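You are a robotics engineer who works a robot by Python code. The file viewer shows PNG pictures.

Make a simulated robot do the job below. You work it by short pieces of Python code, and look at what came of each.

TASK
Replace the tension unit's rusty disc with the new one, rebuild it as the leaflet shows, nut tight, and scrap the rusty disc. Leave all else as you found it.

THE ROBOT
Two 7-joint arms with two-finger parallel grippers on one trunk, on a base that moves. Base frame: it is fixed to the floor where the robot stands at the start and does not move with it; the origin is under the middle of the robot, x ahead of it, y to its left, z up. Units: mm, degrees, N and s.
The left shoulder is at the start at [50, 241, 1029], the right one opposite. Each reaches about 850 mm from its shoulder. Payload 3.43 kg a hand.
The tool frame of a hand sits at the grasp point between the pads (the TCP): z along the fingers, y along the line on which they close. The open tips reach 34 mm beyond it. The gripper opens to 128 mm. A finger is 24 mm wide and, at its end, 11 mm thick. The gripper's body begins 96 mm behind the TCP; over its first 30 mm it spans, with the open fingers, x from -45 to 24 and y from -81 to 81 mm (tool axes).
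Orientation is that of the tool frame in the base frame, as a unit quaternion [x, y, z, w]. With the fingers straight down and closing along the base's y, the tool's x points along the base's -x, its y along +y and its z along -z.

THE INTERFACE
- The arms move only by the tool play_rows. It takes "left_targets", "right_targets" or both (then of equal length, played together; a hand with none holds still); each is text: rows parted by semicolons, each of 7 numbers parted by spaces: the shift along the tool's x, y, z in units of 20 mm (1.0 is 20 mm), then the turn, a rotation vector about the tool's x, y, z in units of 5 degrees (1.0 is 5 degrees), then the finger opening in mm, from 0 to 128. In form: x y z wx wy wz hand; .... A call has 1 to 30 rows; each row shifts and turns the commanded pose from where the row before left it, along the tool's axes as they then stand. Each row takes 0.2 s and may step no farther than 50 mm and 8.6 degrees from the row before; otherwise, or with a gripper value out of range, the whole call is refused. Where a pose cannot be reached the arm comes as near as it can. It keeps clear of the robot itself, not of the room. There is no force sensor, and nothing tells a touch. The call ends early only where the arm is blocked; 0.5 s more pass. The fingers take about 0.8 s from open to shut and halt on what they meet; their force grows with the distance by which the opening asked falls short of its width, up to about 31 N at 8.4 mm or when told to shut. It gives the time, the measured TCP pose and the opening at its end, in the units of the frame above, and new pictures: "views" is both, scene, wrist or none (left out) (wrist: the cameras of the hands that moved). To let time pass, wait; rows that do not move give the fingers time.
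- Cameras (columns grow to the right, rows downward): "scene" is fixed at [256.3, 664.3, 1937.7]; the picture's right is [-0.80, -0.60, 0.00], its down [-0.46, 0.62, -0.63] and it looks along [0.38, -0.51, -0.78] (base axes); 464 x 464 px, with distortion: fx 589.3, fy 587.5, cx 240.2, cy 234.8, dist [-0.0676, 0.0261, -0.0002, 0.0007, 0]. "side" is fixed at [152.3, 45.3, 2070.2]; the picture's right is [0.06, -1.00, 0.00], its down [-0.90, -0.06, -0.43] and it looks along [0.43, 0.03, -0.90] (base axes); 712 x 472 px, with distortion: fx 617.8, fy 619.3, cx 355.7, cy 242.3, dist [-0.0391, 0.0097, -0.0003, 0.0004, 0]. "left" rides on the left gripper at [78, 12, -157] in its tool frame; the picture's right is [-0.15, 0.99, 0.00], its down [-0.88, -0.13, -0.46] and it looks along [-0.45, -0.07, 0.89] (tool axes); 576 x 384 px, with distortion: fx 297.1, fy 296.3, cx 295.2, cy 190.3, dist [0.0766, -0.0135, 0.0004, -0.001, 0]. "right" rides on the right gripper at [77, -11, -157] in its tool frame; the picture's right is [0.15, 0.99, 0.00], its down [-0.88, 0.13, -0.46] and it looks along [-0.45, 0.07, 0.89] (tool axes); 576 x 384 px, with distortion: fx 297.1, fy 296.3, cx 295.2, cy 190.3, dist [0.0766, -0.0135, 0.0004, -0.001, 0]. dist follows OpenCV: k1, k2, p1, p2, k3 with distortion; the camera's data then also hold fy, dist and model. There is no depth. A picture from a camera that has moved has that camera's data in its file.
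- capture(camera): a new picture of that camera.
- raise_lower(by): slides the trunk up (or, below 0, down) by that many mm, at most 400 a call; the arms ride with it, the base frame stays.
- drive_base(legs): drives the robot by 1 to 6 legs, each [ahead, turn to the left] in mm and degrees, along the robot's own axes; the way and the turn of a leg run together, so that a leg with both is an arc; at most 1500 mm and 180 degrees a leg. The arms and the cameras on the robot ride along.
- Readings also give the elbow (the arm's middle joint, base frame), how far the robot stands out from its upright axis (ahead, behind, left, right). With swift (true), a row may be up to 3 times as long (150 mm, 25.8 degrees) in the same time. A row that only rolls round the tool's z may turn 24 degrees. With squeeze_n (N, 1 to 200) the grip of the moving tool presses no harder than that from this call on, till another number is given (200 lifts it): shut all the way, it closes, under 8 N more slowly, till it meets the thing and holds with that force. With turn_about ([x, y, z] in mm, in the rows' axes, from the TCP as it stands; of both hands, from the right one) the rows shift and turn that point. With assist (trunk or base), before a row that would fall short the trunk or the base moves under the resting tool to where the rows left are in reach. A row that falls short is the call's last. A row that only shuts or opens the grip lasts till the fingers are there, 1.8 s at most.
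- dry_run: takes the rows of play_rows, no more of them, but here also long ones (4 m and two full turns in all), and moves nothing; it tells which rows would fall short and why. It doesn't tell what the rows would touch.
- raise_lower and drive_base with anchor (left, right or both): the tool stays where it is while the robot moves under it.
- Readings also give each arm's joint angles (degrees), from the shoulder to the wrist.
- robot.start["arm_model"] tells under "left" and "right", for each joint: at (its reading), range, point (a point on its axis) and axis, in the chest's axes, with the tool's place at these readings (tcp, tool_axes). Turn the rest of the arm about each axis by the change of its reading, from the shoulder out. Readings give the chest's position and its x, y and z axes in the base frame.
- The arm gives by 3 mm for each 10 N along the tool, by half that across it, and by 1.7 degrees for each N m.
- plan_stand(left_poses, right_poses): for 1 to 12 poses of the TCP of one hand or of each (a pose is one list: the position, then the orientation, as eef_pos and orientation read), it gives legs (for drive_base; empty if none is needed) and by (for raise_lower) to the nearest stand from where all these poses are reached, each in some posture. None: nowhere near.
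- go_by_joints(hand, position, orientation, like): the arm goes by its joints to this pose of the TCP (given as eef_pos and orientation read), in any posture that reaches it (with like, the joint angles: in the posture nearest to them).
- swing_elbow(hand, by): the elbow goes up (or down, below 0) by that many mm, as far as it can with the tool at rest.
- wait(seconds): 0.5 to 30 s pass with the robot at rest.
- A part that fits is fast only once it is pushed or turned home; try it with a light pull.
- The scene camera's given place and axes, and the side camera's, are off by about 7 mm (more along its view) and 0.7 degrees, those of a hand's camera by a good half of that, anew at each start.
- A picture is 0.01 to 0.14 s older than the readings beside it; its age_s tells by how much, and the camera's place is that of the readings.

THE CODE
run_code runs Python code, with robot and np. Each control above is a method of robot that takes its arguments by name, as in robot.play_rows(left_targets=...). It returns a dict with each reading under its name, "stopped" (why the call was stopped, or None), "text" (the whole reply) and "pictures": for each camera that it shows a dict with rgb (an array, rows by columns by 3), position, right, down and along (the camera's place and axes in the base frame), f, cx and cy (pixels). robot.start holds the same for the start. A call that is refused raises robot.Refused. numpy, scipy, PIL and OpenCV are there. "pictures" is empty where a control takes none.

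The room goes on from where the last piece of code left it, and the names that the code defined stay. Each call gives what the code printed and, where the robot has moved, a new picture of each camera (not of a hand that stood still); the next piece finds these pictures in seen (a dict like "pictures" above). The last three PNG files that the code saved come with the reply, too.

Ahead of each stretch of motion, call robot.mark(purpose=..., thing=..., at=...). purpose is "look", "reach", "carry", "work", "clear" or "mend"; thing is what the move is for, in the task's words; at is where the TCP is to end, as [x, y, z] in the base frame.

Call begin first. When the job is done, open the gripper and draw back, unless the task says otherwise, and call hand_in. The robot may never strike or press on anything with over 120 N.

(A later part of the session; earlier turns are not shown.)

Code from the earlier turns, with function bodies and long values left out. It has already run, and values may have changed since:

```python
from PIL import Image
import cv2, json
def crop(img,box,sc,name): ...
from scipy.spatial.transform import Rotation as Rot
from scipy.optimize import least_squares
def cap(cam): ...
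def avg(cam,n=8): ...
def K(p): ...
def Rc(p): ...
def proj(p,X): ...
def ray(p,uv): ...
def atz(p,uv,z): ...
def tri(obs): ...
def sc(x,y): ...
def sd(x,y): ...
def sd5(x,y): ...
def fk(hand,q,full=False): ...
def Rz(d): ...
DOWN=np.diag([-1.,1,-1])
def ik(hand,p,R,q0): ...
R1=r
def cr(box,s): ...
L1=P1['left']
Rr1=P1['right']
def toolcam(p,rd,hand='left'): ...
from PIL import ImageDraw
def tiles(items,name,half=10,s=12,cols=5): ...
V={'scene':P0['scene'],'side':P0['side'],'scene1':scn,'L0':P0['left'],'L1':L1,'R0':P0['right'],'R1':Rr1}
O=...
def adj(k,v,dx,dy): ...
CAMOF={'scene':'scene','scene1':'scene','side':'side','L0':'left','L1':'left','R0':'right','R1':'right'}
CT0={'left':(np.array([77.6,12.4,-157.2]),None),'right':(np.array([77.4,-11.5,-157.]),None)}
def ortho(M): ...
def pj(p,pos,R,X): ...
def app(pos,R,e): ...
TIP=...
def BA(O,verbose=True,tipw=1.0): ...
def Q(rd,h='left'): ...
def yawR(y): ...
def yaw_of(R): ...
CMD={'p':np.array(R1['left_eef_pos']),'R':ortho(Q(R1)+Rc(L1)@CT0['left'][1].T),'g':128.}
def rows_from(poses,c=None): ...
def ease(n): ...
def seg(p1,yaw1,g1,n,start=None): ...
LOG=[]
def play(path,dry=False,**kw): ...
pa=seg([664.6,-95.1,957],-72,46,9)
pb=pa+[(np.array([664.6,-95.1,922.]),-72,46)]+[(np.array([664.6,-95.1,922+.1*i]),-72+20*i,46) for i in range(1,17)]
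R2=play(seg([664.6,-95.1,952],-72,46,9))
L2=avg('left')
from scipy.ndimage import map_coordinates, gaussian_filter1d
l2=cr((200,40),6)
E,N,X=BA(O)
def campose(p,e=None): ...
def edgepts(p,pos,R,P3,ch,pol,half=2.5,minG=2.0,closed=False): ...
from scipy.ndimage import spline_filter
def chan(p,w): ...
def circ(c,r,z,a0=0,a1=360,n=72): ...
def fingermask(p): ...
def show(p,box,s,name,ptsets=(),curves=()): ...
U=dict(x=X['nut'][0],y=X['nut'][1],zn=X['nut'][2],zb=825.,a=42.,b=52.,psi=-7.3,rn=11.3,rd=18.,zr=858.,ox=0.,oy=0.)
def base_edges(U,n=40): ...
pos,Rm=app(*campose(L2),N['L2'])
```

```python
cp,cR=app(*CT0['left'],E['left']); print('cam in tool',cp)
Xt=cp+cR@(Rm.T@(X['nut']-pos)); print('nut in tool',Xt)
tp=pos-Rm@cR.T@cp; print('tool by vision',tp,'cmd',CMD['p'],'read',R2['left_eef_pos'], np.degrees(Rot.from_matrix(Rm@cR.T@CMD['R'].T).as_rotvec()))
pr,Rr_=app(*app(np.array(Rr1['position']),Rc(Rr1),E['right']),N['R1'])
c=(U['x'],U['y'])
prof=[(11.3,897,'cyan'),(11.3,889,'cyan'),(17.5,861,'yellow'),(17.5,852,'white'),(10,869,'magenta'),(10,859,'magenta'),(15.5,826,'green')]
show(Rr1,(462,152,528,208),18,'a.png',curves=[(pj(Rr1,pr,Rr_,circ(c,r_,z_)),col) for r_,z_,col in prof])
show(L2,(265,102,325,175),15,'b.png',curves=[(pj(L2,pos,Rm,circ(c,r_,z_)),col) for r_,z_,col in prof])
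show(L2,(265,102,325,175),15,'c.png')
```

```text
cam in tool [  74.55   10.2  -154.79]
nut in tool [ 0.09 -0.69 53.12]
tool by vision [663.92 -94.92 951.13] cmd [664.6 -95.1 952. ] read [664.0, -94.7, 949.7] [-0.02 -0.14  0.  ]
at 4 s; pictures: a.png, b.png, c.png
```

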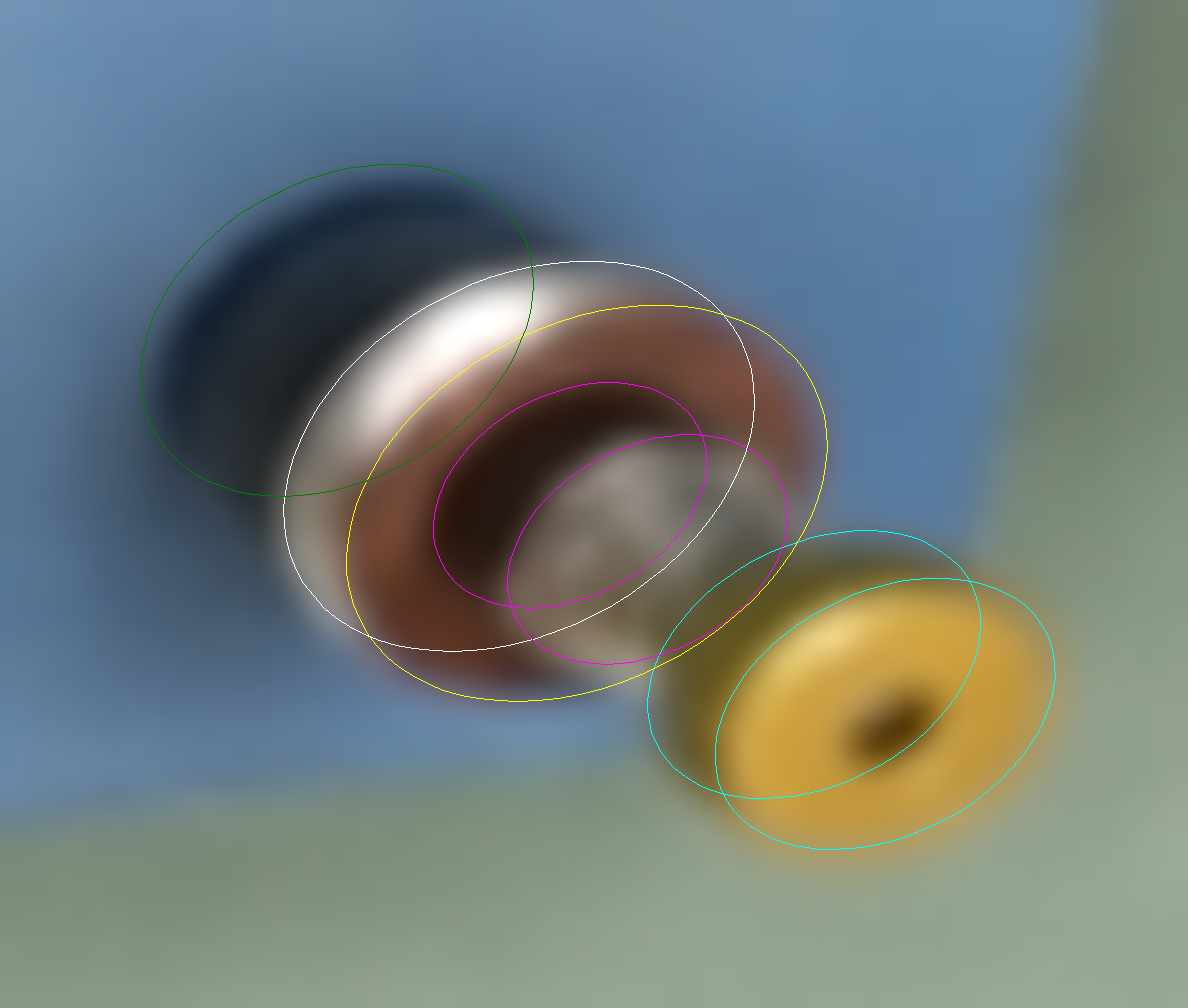

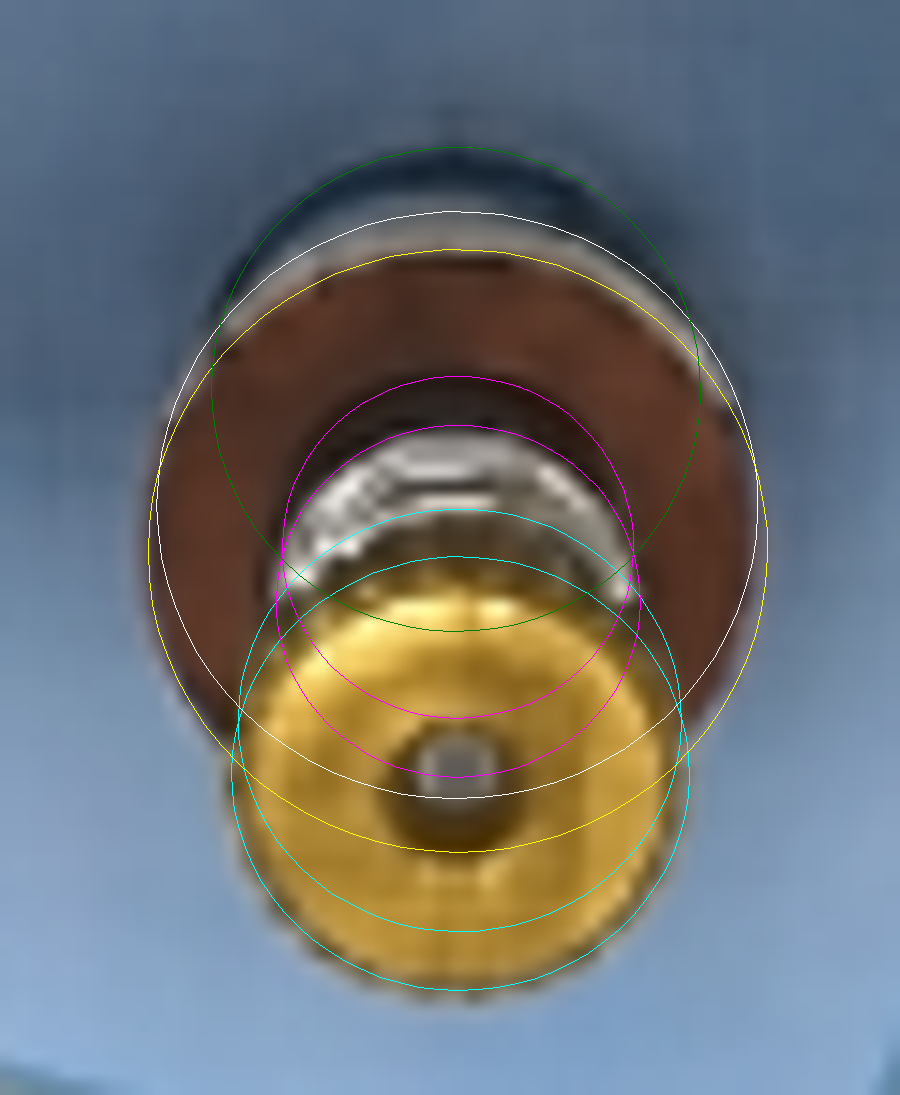

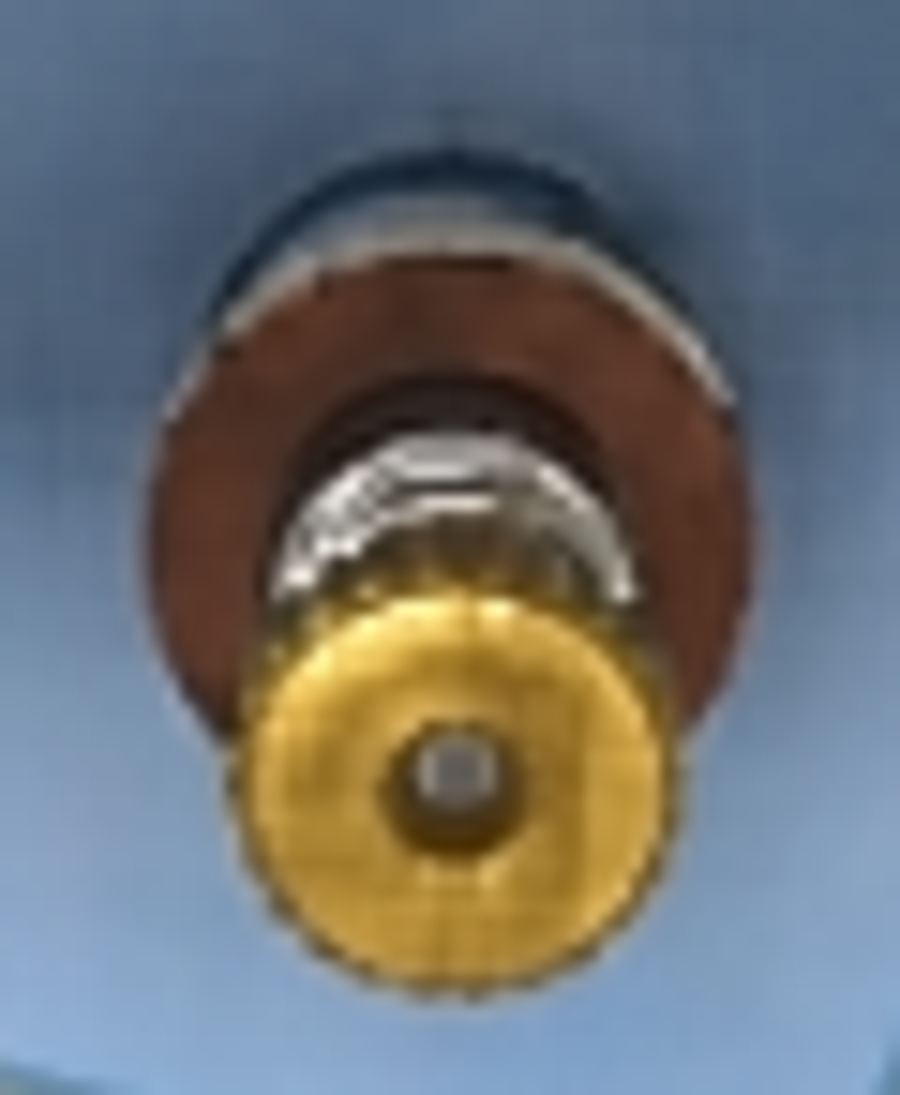

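```python
AX=np.array([663.8,-95.35])
robot.mark(purpose="reach",thing="nut",at=[*AX,925])
path=seg([*AX,925],-72,36,4); path+=[(path[-1][0],-72,0)]
R3=play(path)
L3=avg('left')
robot.mark(purpose="work",thing="nut",at=[*AX,925])
R4=play(seg([*AX,925.1],-47,0,3))
L4=avg('left')
crop(L3['rgb'],(220,60,380,220),6,'a.png');crop(L4['rgb'],(220,60,380,220),6,'b.png')
```

```text
t 5.9 stopped None cmd [663.8  -95.35 925.  ] yaw -72.0 meas-cmd [-0.9   1.75  0.2 ] rot [ 0.28 -0.2   0.14] w 20.7 q [110.7, 35.7, -90.0, 108.4, -70.3, 96.2, -154.6] chest 1030.1
t 6.9 stopped None cmd [663.8  -95.35 925.1 ] yaw -47.0 meas-cmd [-0.8   1.75  0.1 ] rot [ 0.11 -0.05  0.23] w 20.7 q [113.1, 35.7, -92.9, 108.3, -69.0, 94.3, -130.4] chest 1030.3
at 7 s; pictures: scene, left, side, a.png, b.png
```

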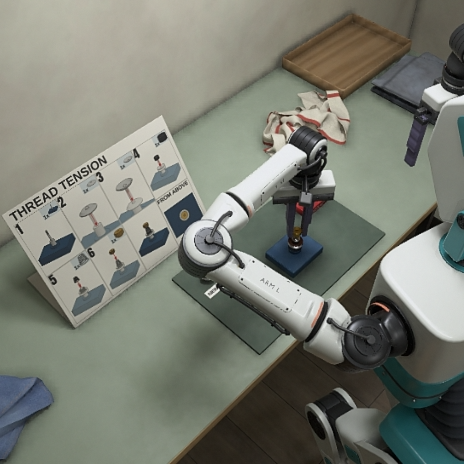

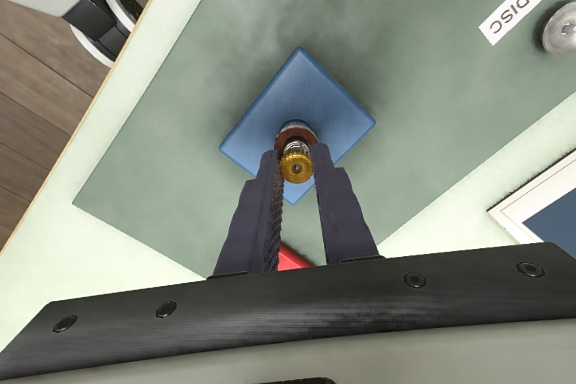

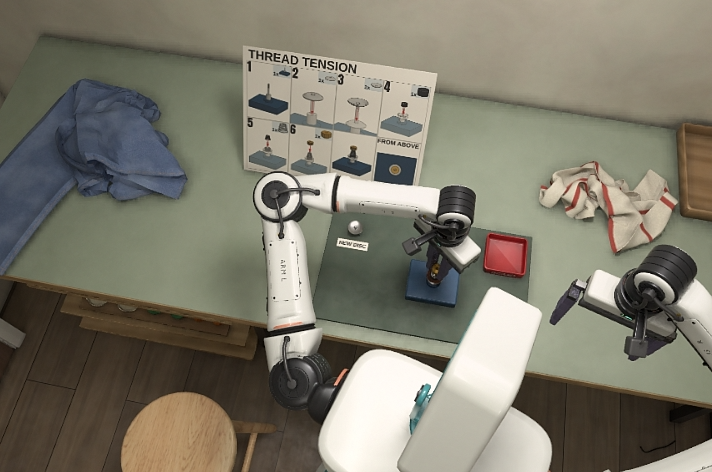

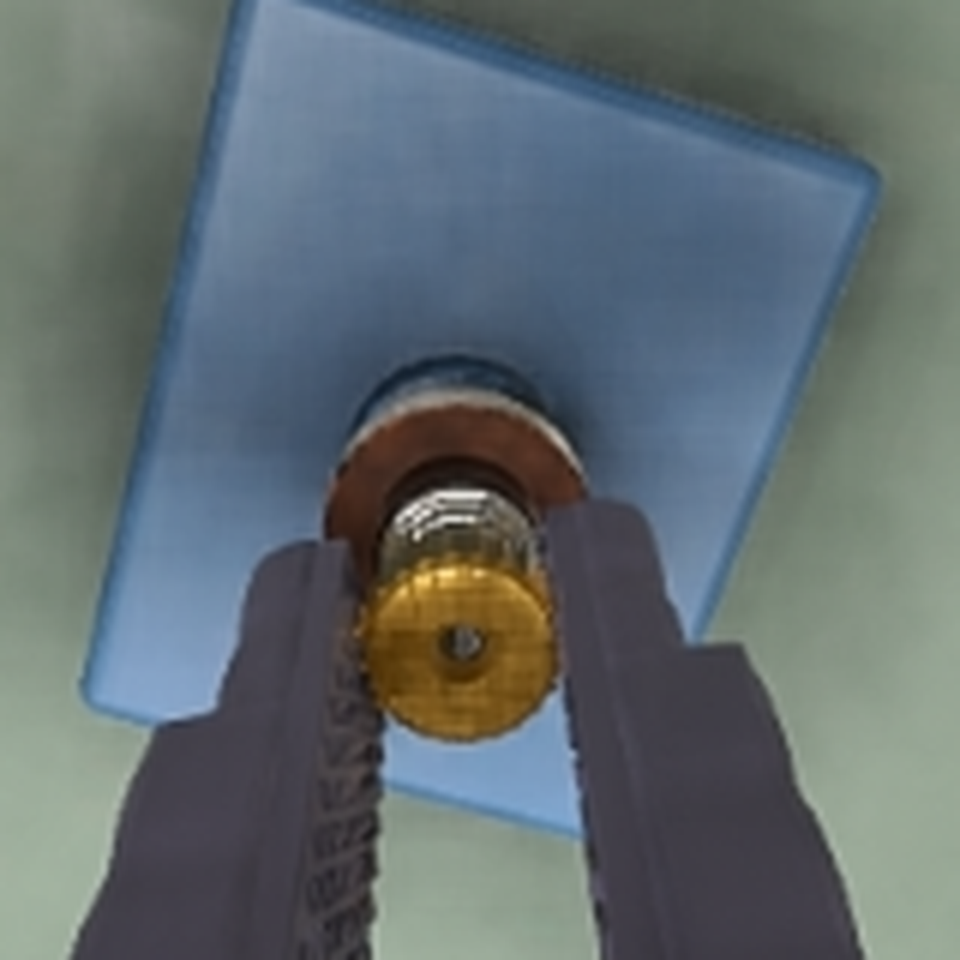

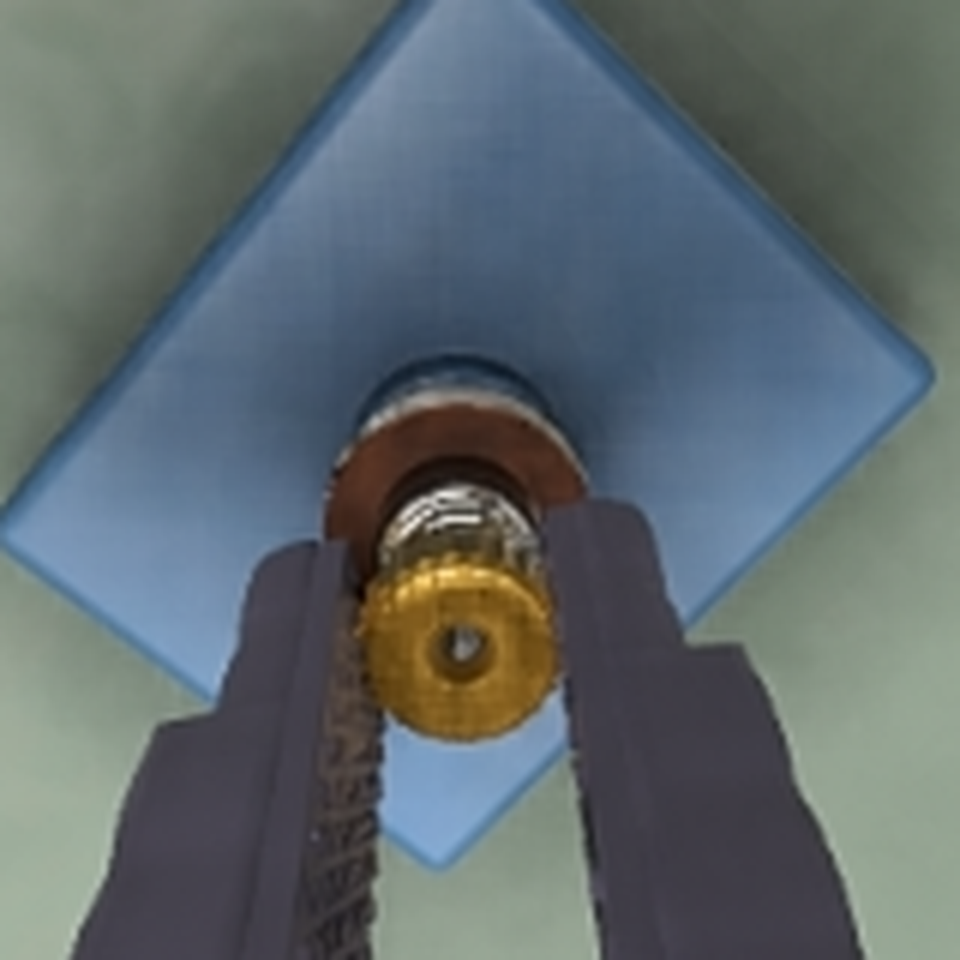

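```python
MAT=[X[k].copy() for k in('mat_fl','mat_nl','mat_nr','mat_fr')]
ZM=803.9
for m in MAT: m[2]=ZM
def mat_edges(M,n=80): return [np.linspace(M[i]*.98+M[(i+1)%4]*.02,M[i]*.02+M[(i+1)%4]*.98,n) for i in range(4)]
def extract(p,pos,R,half=2.5,extra_mask=None):
    fm=fingermask(p)
    if extra_mask is not None: fm=fm|extra_mask
    ch=chan(p,[.5,.3,.2]); out={}
    # mask the stack
    st=np.zeros_like(fm)
    hull=np.vstack([pj(p,pos,R,circ((U['x'],U['y']),r_,z_)) for r_,z_ in[(17,826),(20,862),(14,905)]])
    cv2.fillConvexPoly(st,cv2.convexHull(np.clip(hull,-2000,2000).astype(np.int32)),1); fm=fm|st
    for i,e in enumerate(base_edges(U,50)):
        if ((e-pos)@R)[:,2].min()<20: continue
        uv,idx=edgepts(p,pos,R,e,ch,-1,half=half,minG=3)
        if len(uv):
            k=fm[uv[:,1].round().astype(int),uv[:,0].round().astype(int)]==0; out['b%d'%i]=uv[k]
    ch=chan(p,[1,0,0])
    for i,e in enumerate(mat_edges(MAT)):
        c=(e-pos)@R; ok=(c[:,2]>50)&(np.abs(c[:,0]/c[:,2])<1.05)&(np.abs(c[:,1]/c[:,2])<.7)
        if ok.sum()<5: continue
        uv,idx=edgepts(p,pos,R,e[ok],ch,1,half=half+1,minG=15)
        if len(uv):
            k=fm[uv[:,1].round().astype(int),uv[:,0].round().astype(int)]==0; out['m%d'%i]=uv[k]
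    return {k:v for k,v in out.items() if len(v)>3}
def undist(p,uv):
    n=cv2.undistortPointsIter(np.array(uv,float).reshape(-1,1,2),K(p),np.array(p['dist'],float),None,None,(3,100,1e-10)).reshape(-1,2); return np.c_[n,np.ones(len(n))]
def lineres(n,pos,R,A,B):
    l=np.cross((A-pos)@R,(B-pos)@R); return 297*(n@l)/np.hypot(l[0],l[1])
def lines(U,M):
    d={'b%d'%i:(e[0],e[-1]) for i,e in enumerate(base_edges(U,2))}; d.update({'m%d'%i:(M[i],M[(i+1)%4]) for i in range(4)}); return d
for nm,p in(('a',L2),('b',L4),('c',L1)):
    pos,Rm=campose(p); ex=extract(p,pos,Rm,half=3)
    show(p,(0,0,576,300),2.5,nm+'.png',ptsets=[(v,'red') for v in ex.values()])
    print({k:len(v) for k,v in ex.items()})
```

```text
{'b0': 50, 'b1': 44, 'b2': 34, 'b3': 35, 'm1': 48, 'm2': 8, 'm3': 39}
{'b0': 50, 'b1': 50, 'b2': 31, 'b3': 32, 'm1': 40, 'm2': 42, 'm3': 38}
{'b0': 50, 'b1': 50, 'b2': 50, 'b3': 50, 'm0': 32, 'm1': 19, 'm2': 64, 'm3': 68}
at 7 s; pictures: a.png, b.png, c.png
```

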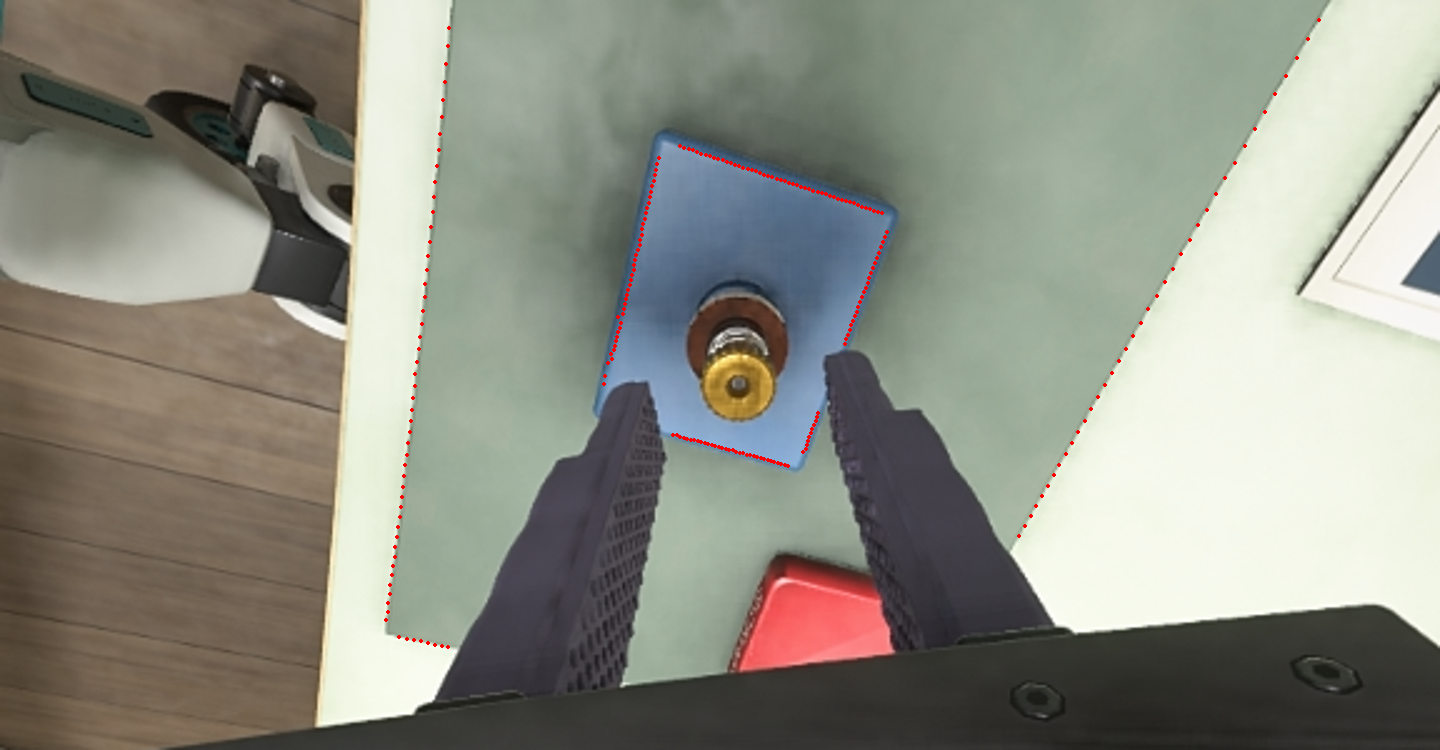

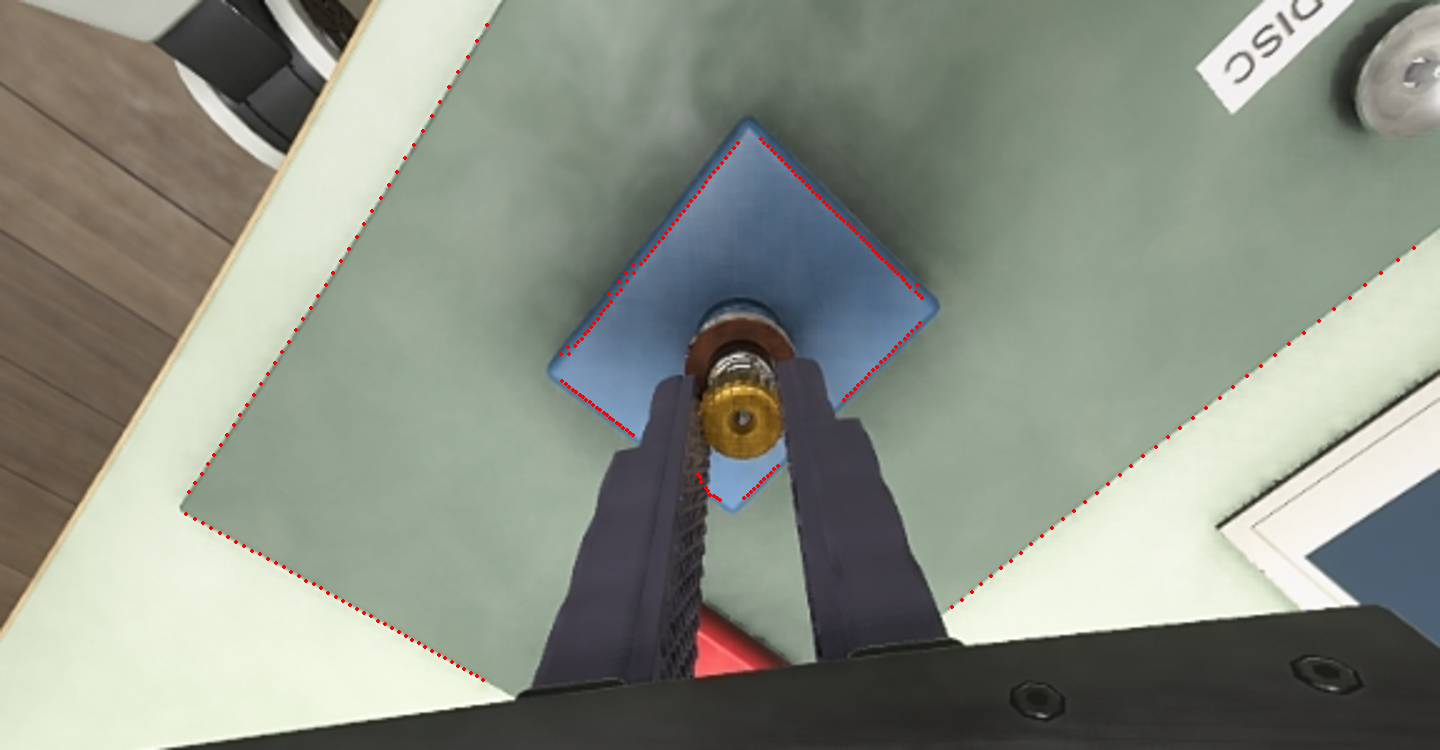

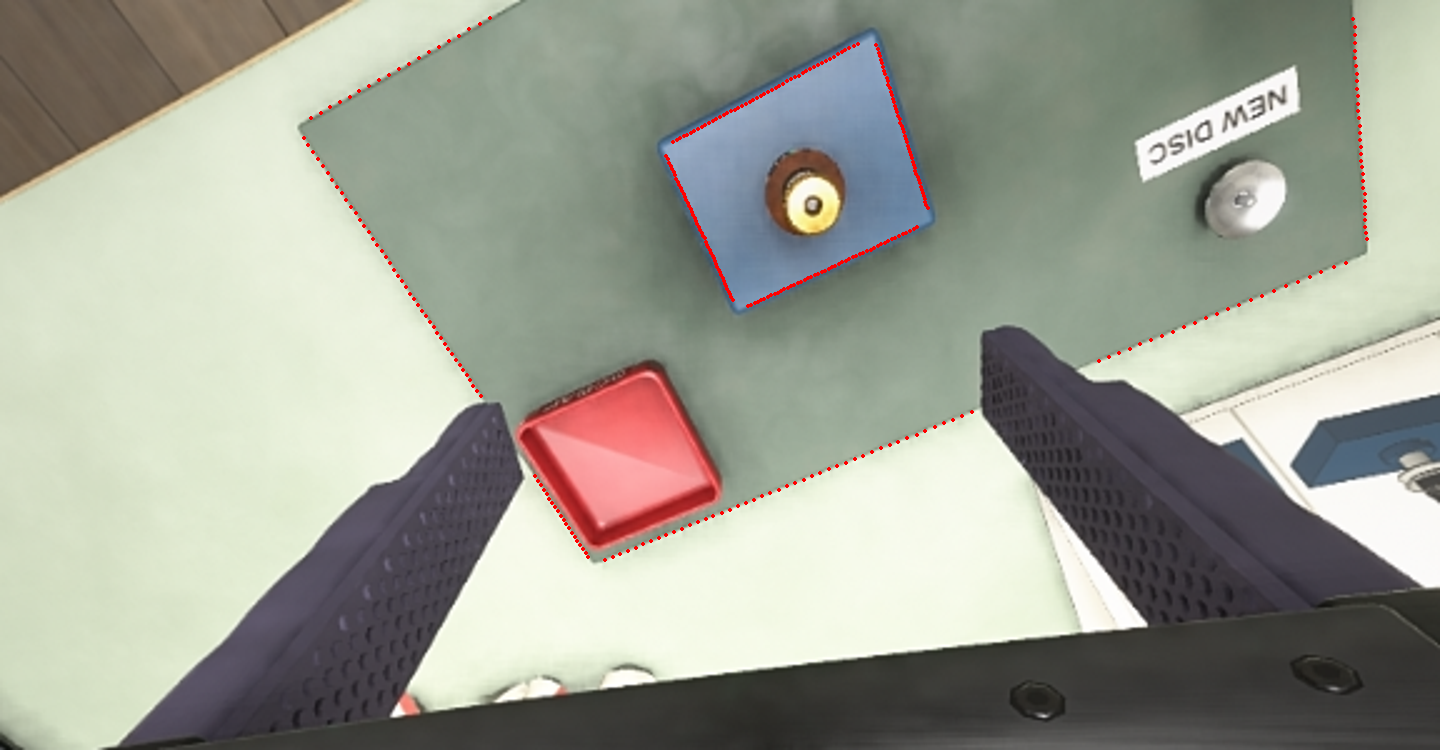

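```python
VIEWS={}
def addview(name,p,rd,cmd=None):
    pos,Rm=campose(p)
    ex=extract(p,pos,Rm,half=3)
    VIEWS[name]=dict(p=p,rd=rd,cmd=cmd,ex={k:undist(p,v) for k,v in ex.items()},uv=ex)
addview('L1',L1,R1);addview('L2',L2,R2,LOG[0][0]);addview('L3',L3,R3,LOG[1][0]);addview('L4',L4,R4,LOG[2][0])
MP=np.array([*np.mean(MAT,0)[:2],-7.3,139.5,229.6,ZM])
def matc(m):
    return [np.array([m[0],m[1],m[5]])+Rz(m[2])@np.array(v) for v in[(m[3],m[4],0),(-m[3],m[4],0),(-m[3],-m[4],0),(m[3],-m[4],0)]]
UK=['x','y','zb','a','b','psi']
def rob(r,c=.3): return np.sign(r)*c*np.sqrt(np.log1p((r/c)**2))
def EBA(names=None,verbose=True):
    global MP,MAT
    names=names or list(VIEWS); n=len(names)
    def unpack(x): return x[:6],dict(U,**dict(zip(UK,x[6:12]))),x[12:18],x[18:].reshape(n,6)
    def f(x):
        e,u,m,Nn=unpack(x); Ls=lines(u,matc(m)); res=[]
        for nm,nn in zip(names,Nn):
            v=VIEWS[nm]; pos,R=app(*campose(v['p'],e),nn)
            for k,pp in v['ex'].items(): res.append(rob(lineres(pp,pos,R,*Ls[k]))/(.5 if k[0]=='b' else .7))
            res.append(nn/np.array([.6,.6,.6,.1,.1,.1]))
            cp,cR=app(*CT0['left'],e); res.append((pos-R@cR.T@cp-np.array(v['rd']['left_eef_pos']))/.8)
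        res.append(e/np.array([3,3,4,.35,.35,.35]))
        cp,cR=app(*CT0['left'],e)
        for Xt,uv in TIP['left']: res.append((pj(L1,cp,cR,np.array(Xt,float))[0]-uv)/1.0)
        res.append([(m[5]-803.9)/1.5,(m[3]-139.5)/1,(m[4]-229.6)/1])
        return np.concatenate(res)
    x0=np.r_[E['left'],[U[k] for k in UK],MP,np.concatenate([VIEWS[k].get('nn',np.zeros(6)) for k in names])]
    r=least_squares(f,x0); e,u,m,Nn=unpack(r.x); sd_=np.sqrt(np.diag(np.linalg.inv(r.jac.T@r.jac)))
    E['left']=e;U.update(u);MP=m;MAT=matc(m)
    cp,cR=app(*CT0['left'],e)
    if verbose: print('cam in tool',cp,'e',e,'sd',sd_[:6]);print({k:round(float(U[k]),2) for k in UK},sd_[6:12]);print('mat',m,sd_[12:18])
    for nm,nn in zip(names,Nn):
        v=VIEWS[nm];v['nn']=nn;v['pose']=app(*campose(v['p'],e),nn)
        if verbose: report(nm)
def toolpose(pose):
    cp,cR=app(*CT0['left'],E['left']); Rt=pose[1]@cR.T; return pose[0]-Rt@cp,Rt
def report(nm):
    v=VIEWS[nm];tp,Rt=toolpose(v['pose']);Ls=lines(U,MAT)
    rb=np.concatenate([lineres(pp,*v['pose'],*Ls[k]) for k,pp in v['ex'].items() if k[0]=='b'] or [np.zeros(1)]);rm=np.concatenate([lineres(pp,*v['pose'],*Ls[k]) for k,pp in v['ex'].items() if k[0]=='m'] or [np.zeros(1)])
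    tip=tp+Rt@np.array([0,0,34.])
    print(nm,'tcp',tp,'tip',tip,'yaw %.2f'%yaw_of(Rt),'tilt',np.degrees(Rt[:2,2]),'| vis-cmd',(tp-v['cmd']['p']) if v['cmd'] else None,'read-vis',np.array(v['rd']['left_eef_pos'])-tp,'res %.2f %.2f'%(np.median(np.abs(rb)),np.median(np.abs(rm))))
EBA()
```

```text
cam in tool [  75.33    9.57 -154.55] e [-2.47  1.16  3.56 -0.07  0.14  0.19] sd [0.64 0.47 0.85 0.09 0.15 0.2 ]
{'x': 663.58, 'y': -94.82, 'zb': 829.24, 'a': 41.73, 'b': 51.75, 'psi': -7.11} [0.45 0.48 1.05 0.14 0.17 0.24]
mat [685.84 -77.55  -7.13 139.75 229.85 804.2 ] [0.56 0.63 0.24 0.38 0.59 0.99]
L1 tcp [ 679.76 -138.6  1055.87] tip [ 679.74 -138.63 1021.87] yaw -23.53 tilt [-0.04 -0.05] | vis-cmd None read-vis [ 0.64 -0.4   0.63] res 0.04 0.08
L2 tcp [664.26 -94.6  951.26] tip [664.39 -94.59 917.26] yaw -71.87 tilt [0.22 0.  ] | vis-cmd [-0.34  0.5  -0.74] read-vis [-0.26 -0.1  -1.56] res 0.08 0.06
L3 tcp [663.51 -94.89 924.71] tip [663.63 -94.81 890.71] yaw -71.85 tilt [0.2  0.13] | vis-cmd [-0.29  0.46 -0.29] read-vis [-0.61  1.29  0.49] res 0.09 0.09
L4 tcp [663.51 -94.95 924.82] tip [663.59 -94.85 890.82] yaw -47.32 tilt [0.13 0.16] | vis-cmd [-0.29  0.4  -0.28] read-vis [-0.51  1.35  0.38] res 0.08 0.09
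at 7 s; pictures: none, as the robot has not moved
```

```python
def track(nm,p,rd,verbose=True):
    addview(nm,p,rd,dict(CMD)); v=VIEWS[nm]; Ls=lines(U,MAT)
    for it in range(2):
        def f(nn):
            pos,R=app(*campose(p),nn)
            return np.concatenate([rob(lineres(pp,pos,R,*Ls[k]))/(.5 if k[0]=='b' else .7) for k,pp in v['ex'].items()]+[nn/np.array([.8,.8,.8,.12,.12,.12])])
        nn=least_squares(f,v.get('nn',np.zeros(6))).x; v['nn']=nn; v['pose']=app(*campose(p),nn)
        if it==0:
            ex=extract(p,*v['pose'],half=1.6); v['ex']={k:undist(p,q) for k,q in ex.items()}; v['uv']=ex
    if verbose: report(nm)
    return v['pose']
def roll(y1,dz=0.,step=22.):
    n=int(np.ceil(abs(y1-CMD['yaw'])/step)); p0=CMD['p'];y0=CMD['yaw']
    return [(p0+np.array([0,0,dz*(i+1)/n]),y0+(y1-y0)*(i+1)/n,CMD['g']) for i in range(n)]
robot.mark(purpose="work",thing="nut",at=[*AX,926])
try:
    R5=play(roll(108,0.7))
except robot.Refused as ex_:
    print('refused',ex_); R5=play(roll(108,0))
L5=avg('left'); track('L5',L5,R5)
crop(L5['rgb'],(250,105,345,200),10,'a.png')
```

```text
t 8.9 stopped None cmd [663.8  -95.35 925.8 ] yaw 108.0 meas-cmd [-1.    2.15 -0.1 ] rot [0.29 0.21 0.3 ] w 20.5 q [129.8, 32.4, -112.9, 108.0, -58.2, 81.6, 18.1] chest 1028.0
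L5 tcp [663.77 -95.06 925.22] tip [663.66 -94.91 891.22] yaw 108.15 tilt [-0.19  0.25] | vis-cmd [-0.03  0.29 -0.58] read-vis [-0.97  1.86  0.48] res 0.08 0.11
at 9 s; pictures: scene, left, side, a.png
```

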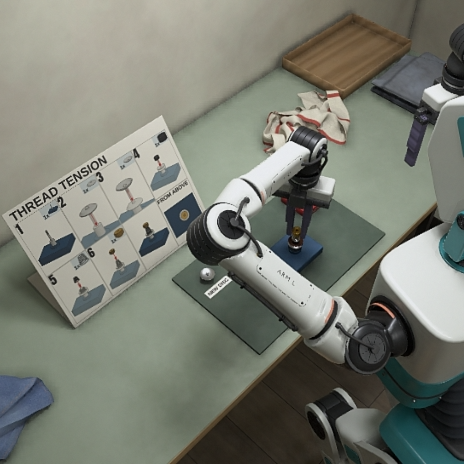

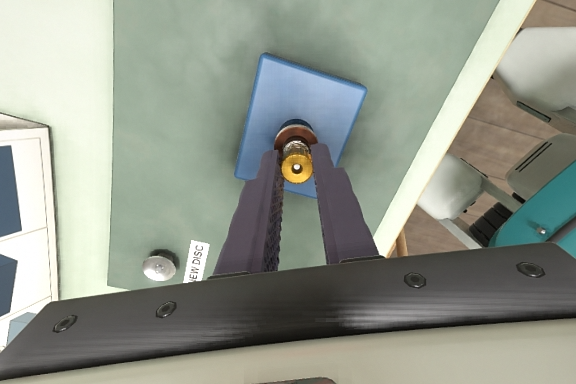

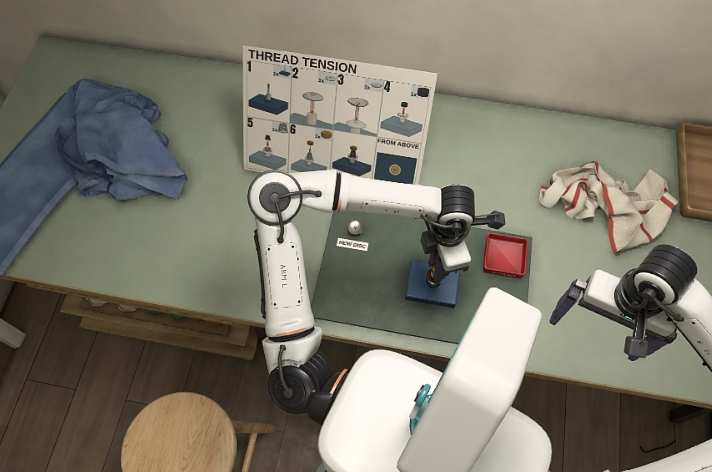

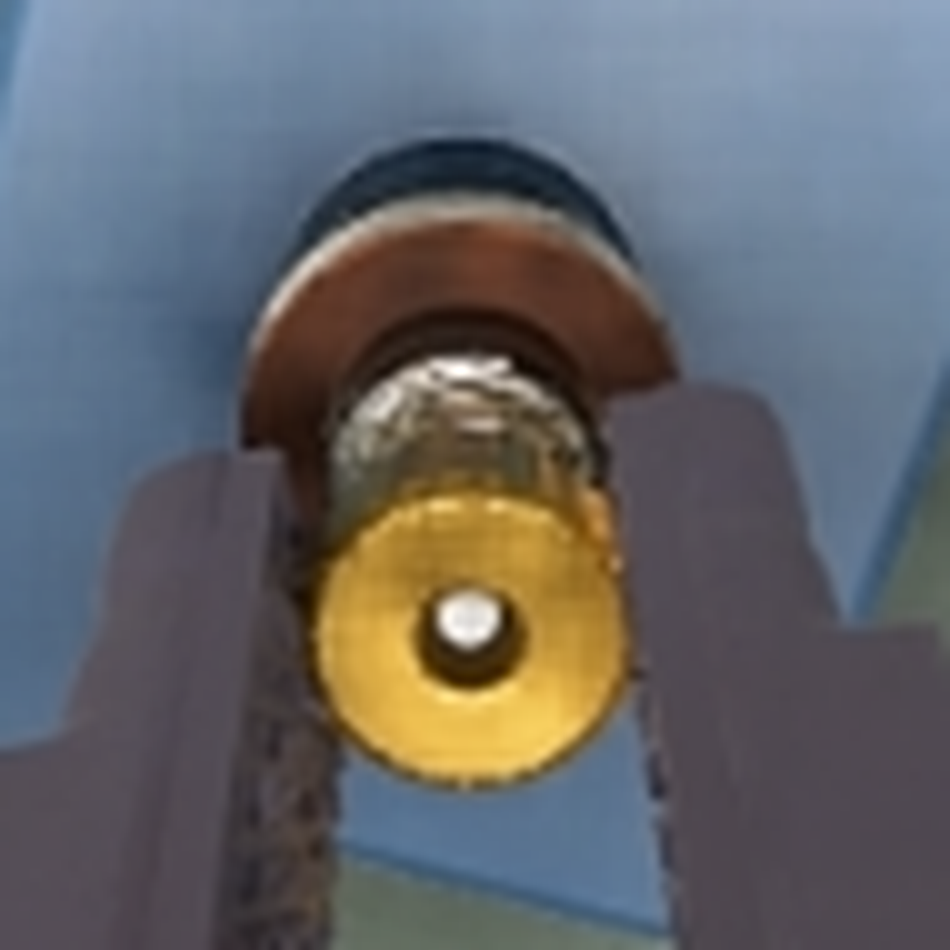

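```python
robot.mark(purpose="work",thing="nut",at=[*AX,927.5])
R6=play(roll(252,1.7))
L6=avg('left'); track('L6',L6,R6)
EBA()
crop(L6['rgb'],(250,105,345,200),10,'a.png')
```

```text
t 10.8 stopped None cmd [663.8  -95.35 927.5 ] yaw 252.0 meas-cmd [-0.9   1.05 -2.  ] rot [-0.07  0.09  0.18] w 20.5 q [144.8, 24.3, -131.9, 108.2, -44.4, 68.8, 151.7] chest 1027.8
L6 tcp [663.72 -94.75 925.56] tip [663.64 -94.83 891.56] yaw -107.84 tilt [-0.14 -0.12] | vis-cmd [-0.08  0.6  -1.94] read-vis [-0.82  0.45 -0.06] res 0.09 0.09
cam in tool [  75.55   10.01 -154.81] e [-2.07  1.03  3.21 -0.06  0.12  0.23] sd [0.42 0.4  0.76 0.07 0.12 0.2 ]
{'x': 663.56, 'y': -94.26, 'zb': 829.89, 'a': 41.68, 'b': 51.69, 'psi': -7.18} [0.28 0.26 0.85 0.12 0.15 0.23]
mat [685.8  -77.01  -7.17 139.63 229.61 804.88] [0.34 0.4  0.23 0.37 0.57 0.87]
L1 tcp [ 679.84 -138.54 1055.88] tip [ 679.82 -138.57 1021.88] yaw -23.53 tilt [-0.03 -0.05] | vis-cmd None read-vis [ 0.56 -0.46  0.62] res 0.04 0.08
L2 tcp [664.03 -94.51 951.4 ] tip [664.15 -94.51 917.4 ] yaw -71.88 tilt [0.2  0.01] | vis-cmd [-0.57  0.59 -0.6 ] read-vis [-0.03 -0.19 -1.7 ] res 0.08 0.07
L3 tcp [663.26 -94.79 924.88] tip [663.37 -94.71 890.88] yaw -71.85 tilt [0.19 0.13] | vis-cmd [-0.54  0.56 -0.12] read-vis [-0.36  1.19  0.32] res 0.09 0.11
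L4 tcp [663.46 -94.91 924.97] tip [663.53 -94.81 890.97] yaw -47.34 tilt [0.12 0.16] | vis-cmd [-0.34  0.44 -0.13] read-vis [-0.46  1.31  0.23] res 0.09 0.09
L5 tcp [664.02 -94.12 925.41] tip [663.9  -93.95 891.41] yaw 108.15 tilt [-0.2   0.29] | vis-cmd [ 0.22  1.23 -0.39] read-vis [-1.22  0.92  0.29] res 0.07 0.10
L6 tcp [663.21 -94.42 925.78] tip [663.13 -94.49 891.78] yaw -107.86 tilt [-0.14 -0.11] | vis-cmd [-0.59  0.93 -1.72] read-vis [-0.31  0.12 -0.28] res 0.09 0.08
at 11 s; pictures: scene, left, side, a.png
```

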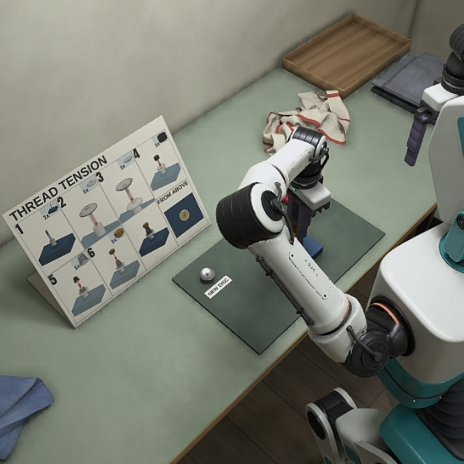

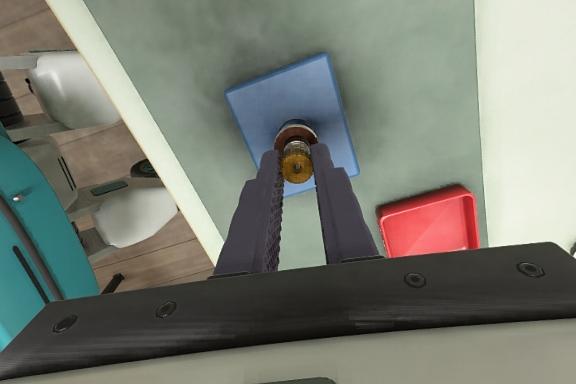

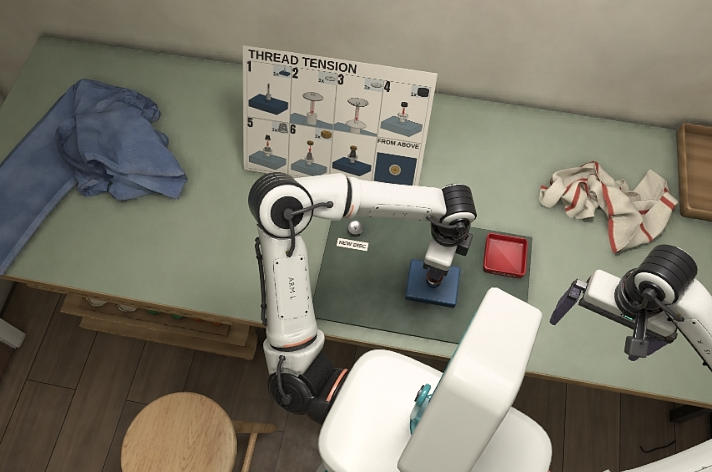

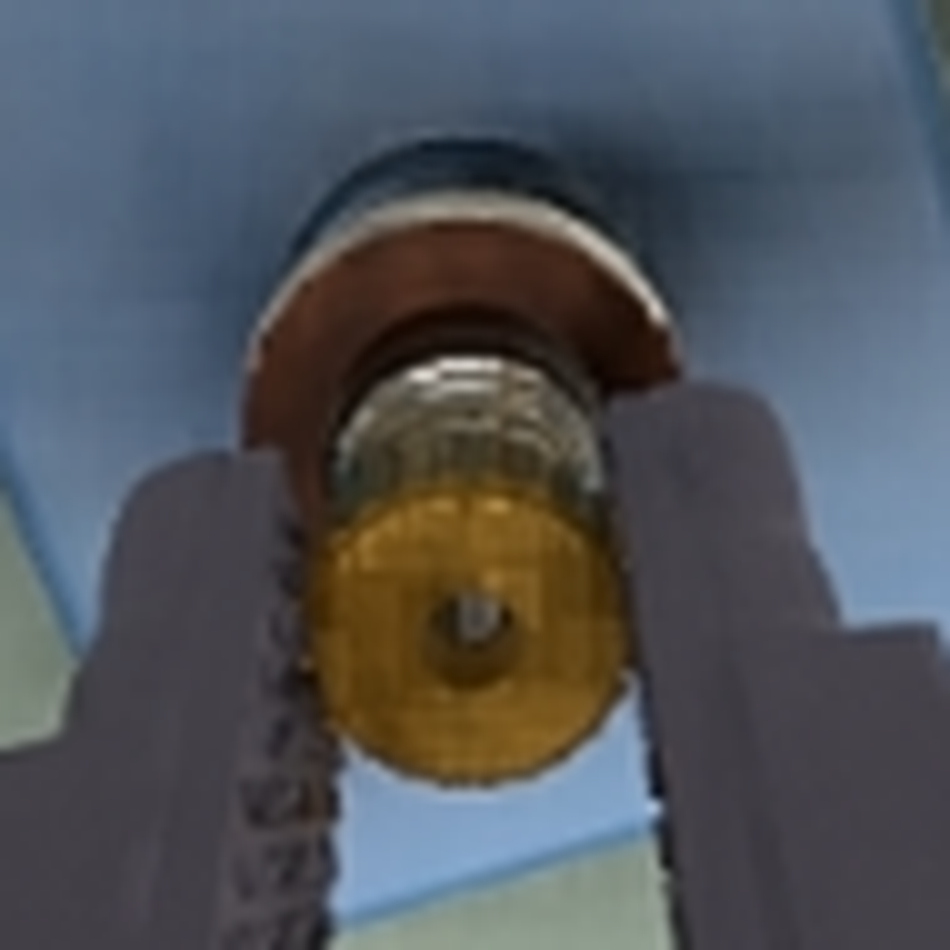

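```python
def grip(g): return [(CMD['p'].copy(),CMD['yaw'],g)]
def chain(*fs):
    """each f builds rows from CMD; CMD is advanced for the next and restored at the end"""
    save=dict(CMD);out=[]
    for f in fs:
        r=f();out+=r;p,y,g=r[-1];CMD.update(p=np.array(p,float),yaw=y,g=g,R=yawR(y))
    CMD.update(save);return out
robot.mark(purpose="work",thing="nut",at=[*AX,928])
R7=play(chain(lambda:grip(32),lambda:roll(-80,926-CMD['p'][2],23.8)))
L7=avg('left',4); track('L7',L7,R7)
R8=play(chain(lambda:grip(0),lambda:roll(262,2.2,23)))
L8=avg('left',4); track('L8',L8,R8)
crop(L7['rgb'],(250,105,345,200),8,'a.png');crop(L8['rgb'],(250,105,345,200),8,'b.png')
```

```text
t 14.5 stopped None cmd [663.8  -95.35 926.  ] yaw -80.0 meas-cmd [-0.6  -0.05 -0.7 ] rot [-0.06 -0.25 -0.02] w 32.3 q [107.1, 35.7, -85.9, 108.5, -72.2, 98.8, -161.7] chest 1029.8
L7 tcp [662.76 -94.72 925.25] tip [662.77 -94.72 891.25] yaw -79.89 tilt [ 0.01 -0.01] | vis-cmd [-1.04  0.63 -0.75] read-vis [ 0.44 -0.68  0.05] res 0.11 0.09
t 18.3 stopped None cmd [663.8  -95.35 928.2 ] yaw 262.0 meas-cmd [-1.1   0.75 -3.  ] rot [0.01 0.16 0.3 ] w 21.9 q [145.3, 23.6, -132.7, 108.0, -43.5, 68.4, 161.1] chest 1028.0
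L8 tcp [663.29 -94.59 925.87] tip [663.19 -94.59 891.87] yaw -97.90 tilt [-0.17  0.  ] | vis-cmd [-0.51  0.76 -2.33] read-vis [-0.59 -0.01 -0.67] res 0.13 0.11
at 18 s; pictures: scene, left, side, a.png, b.png
```

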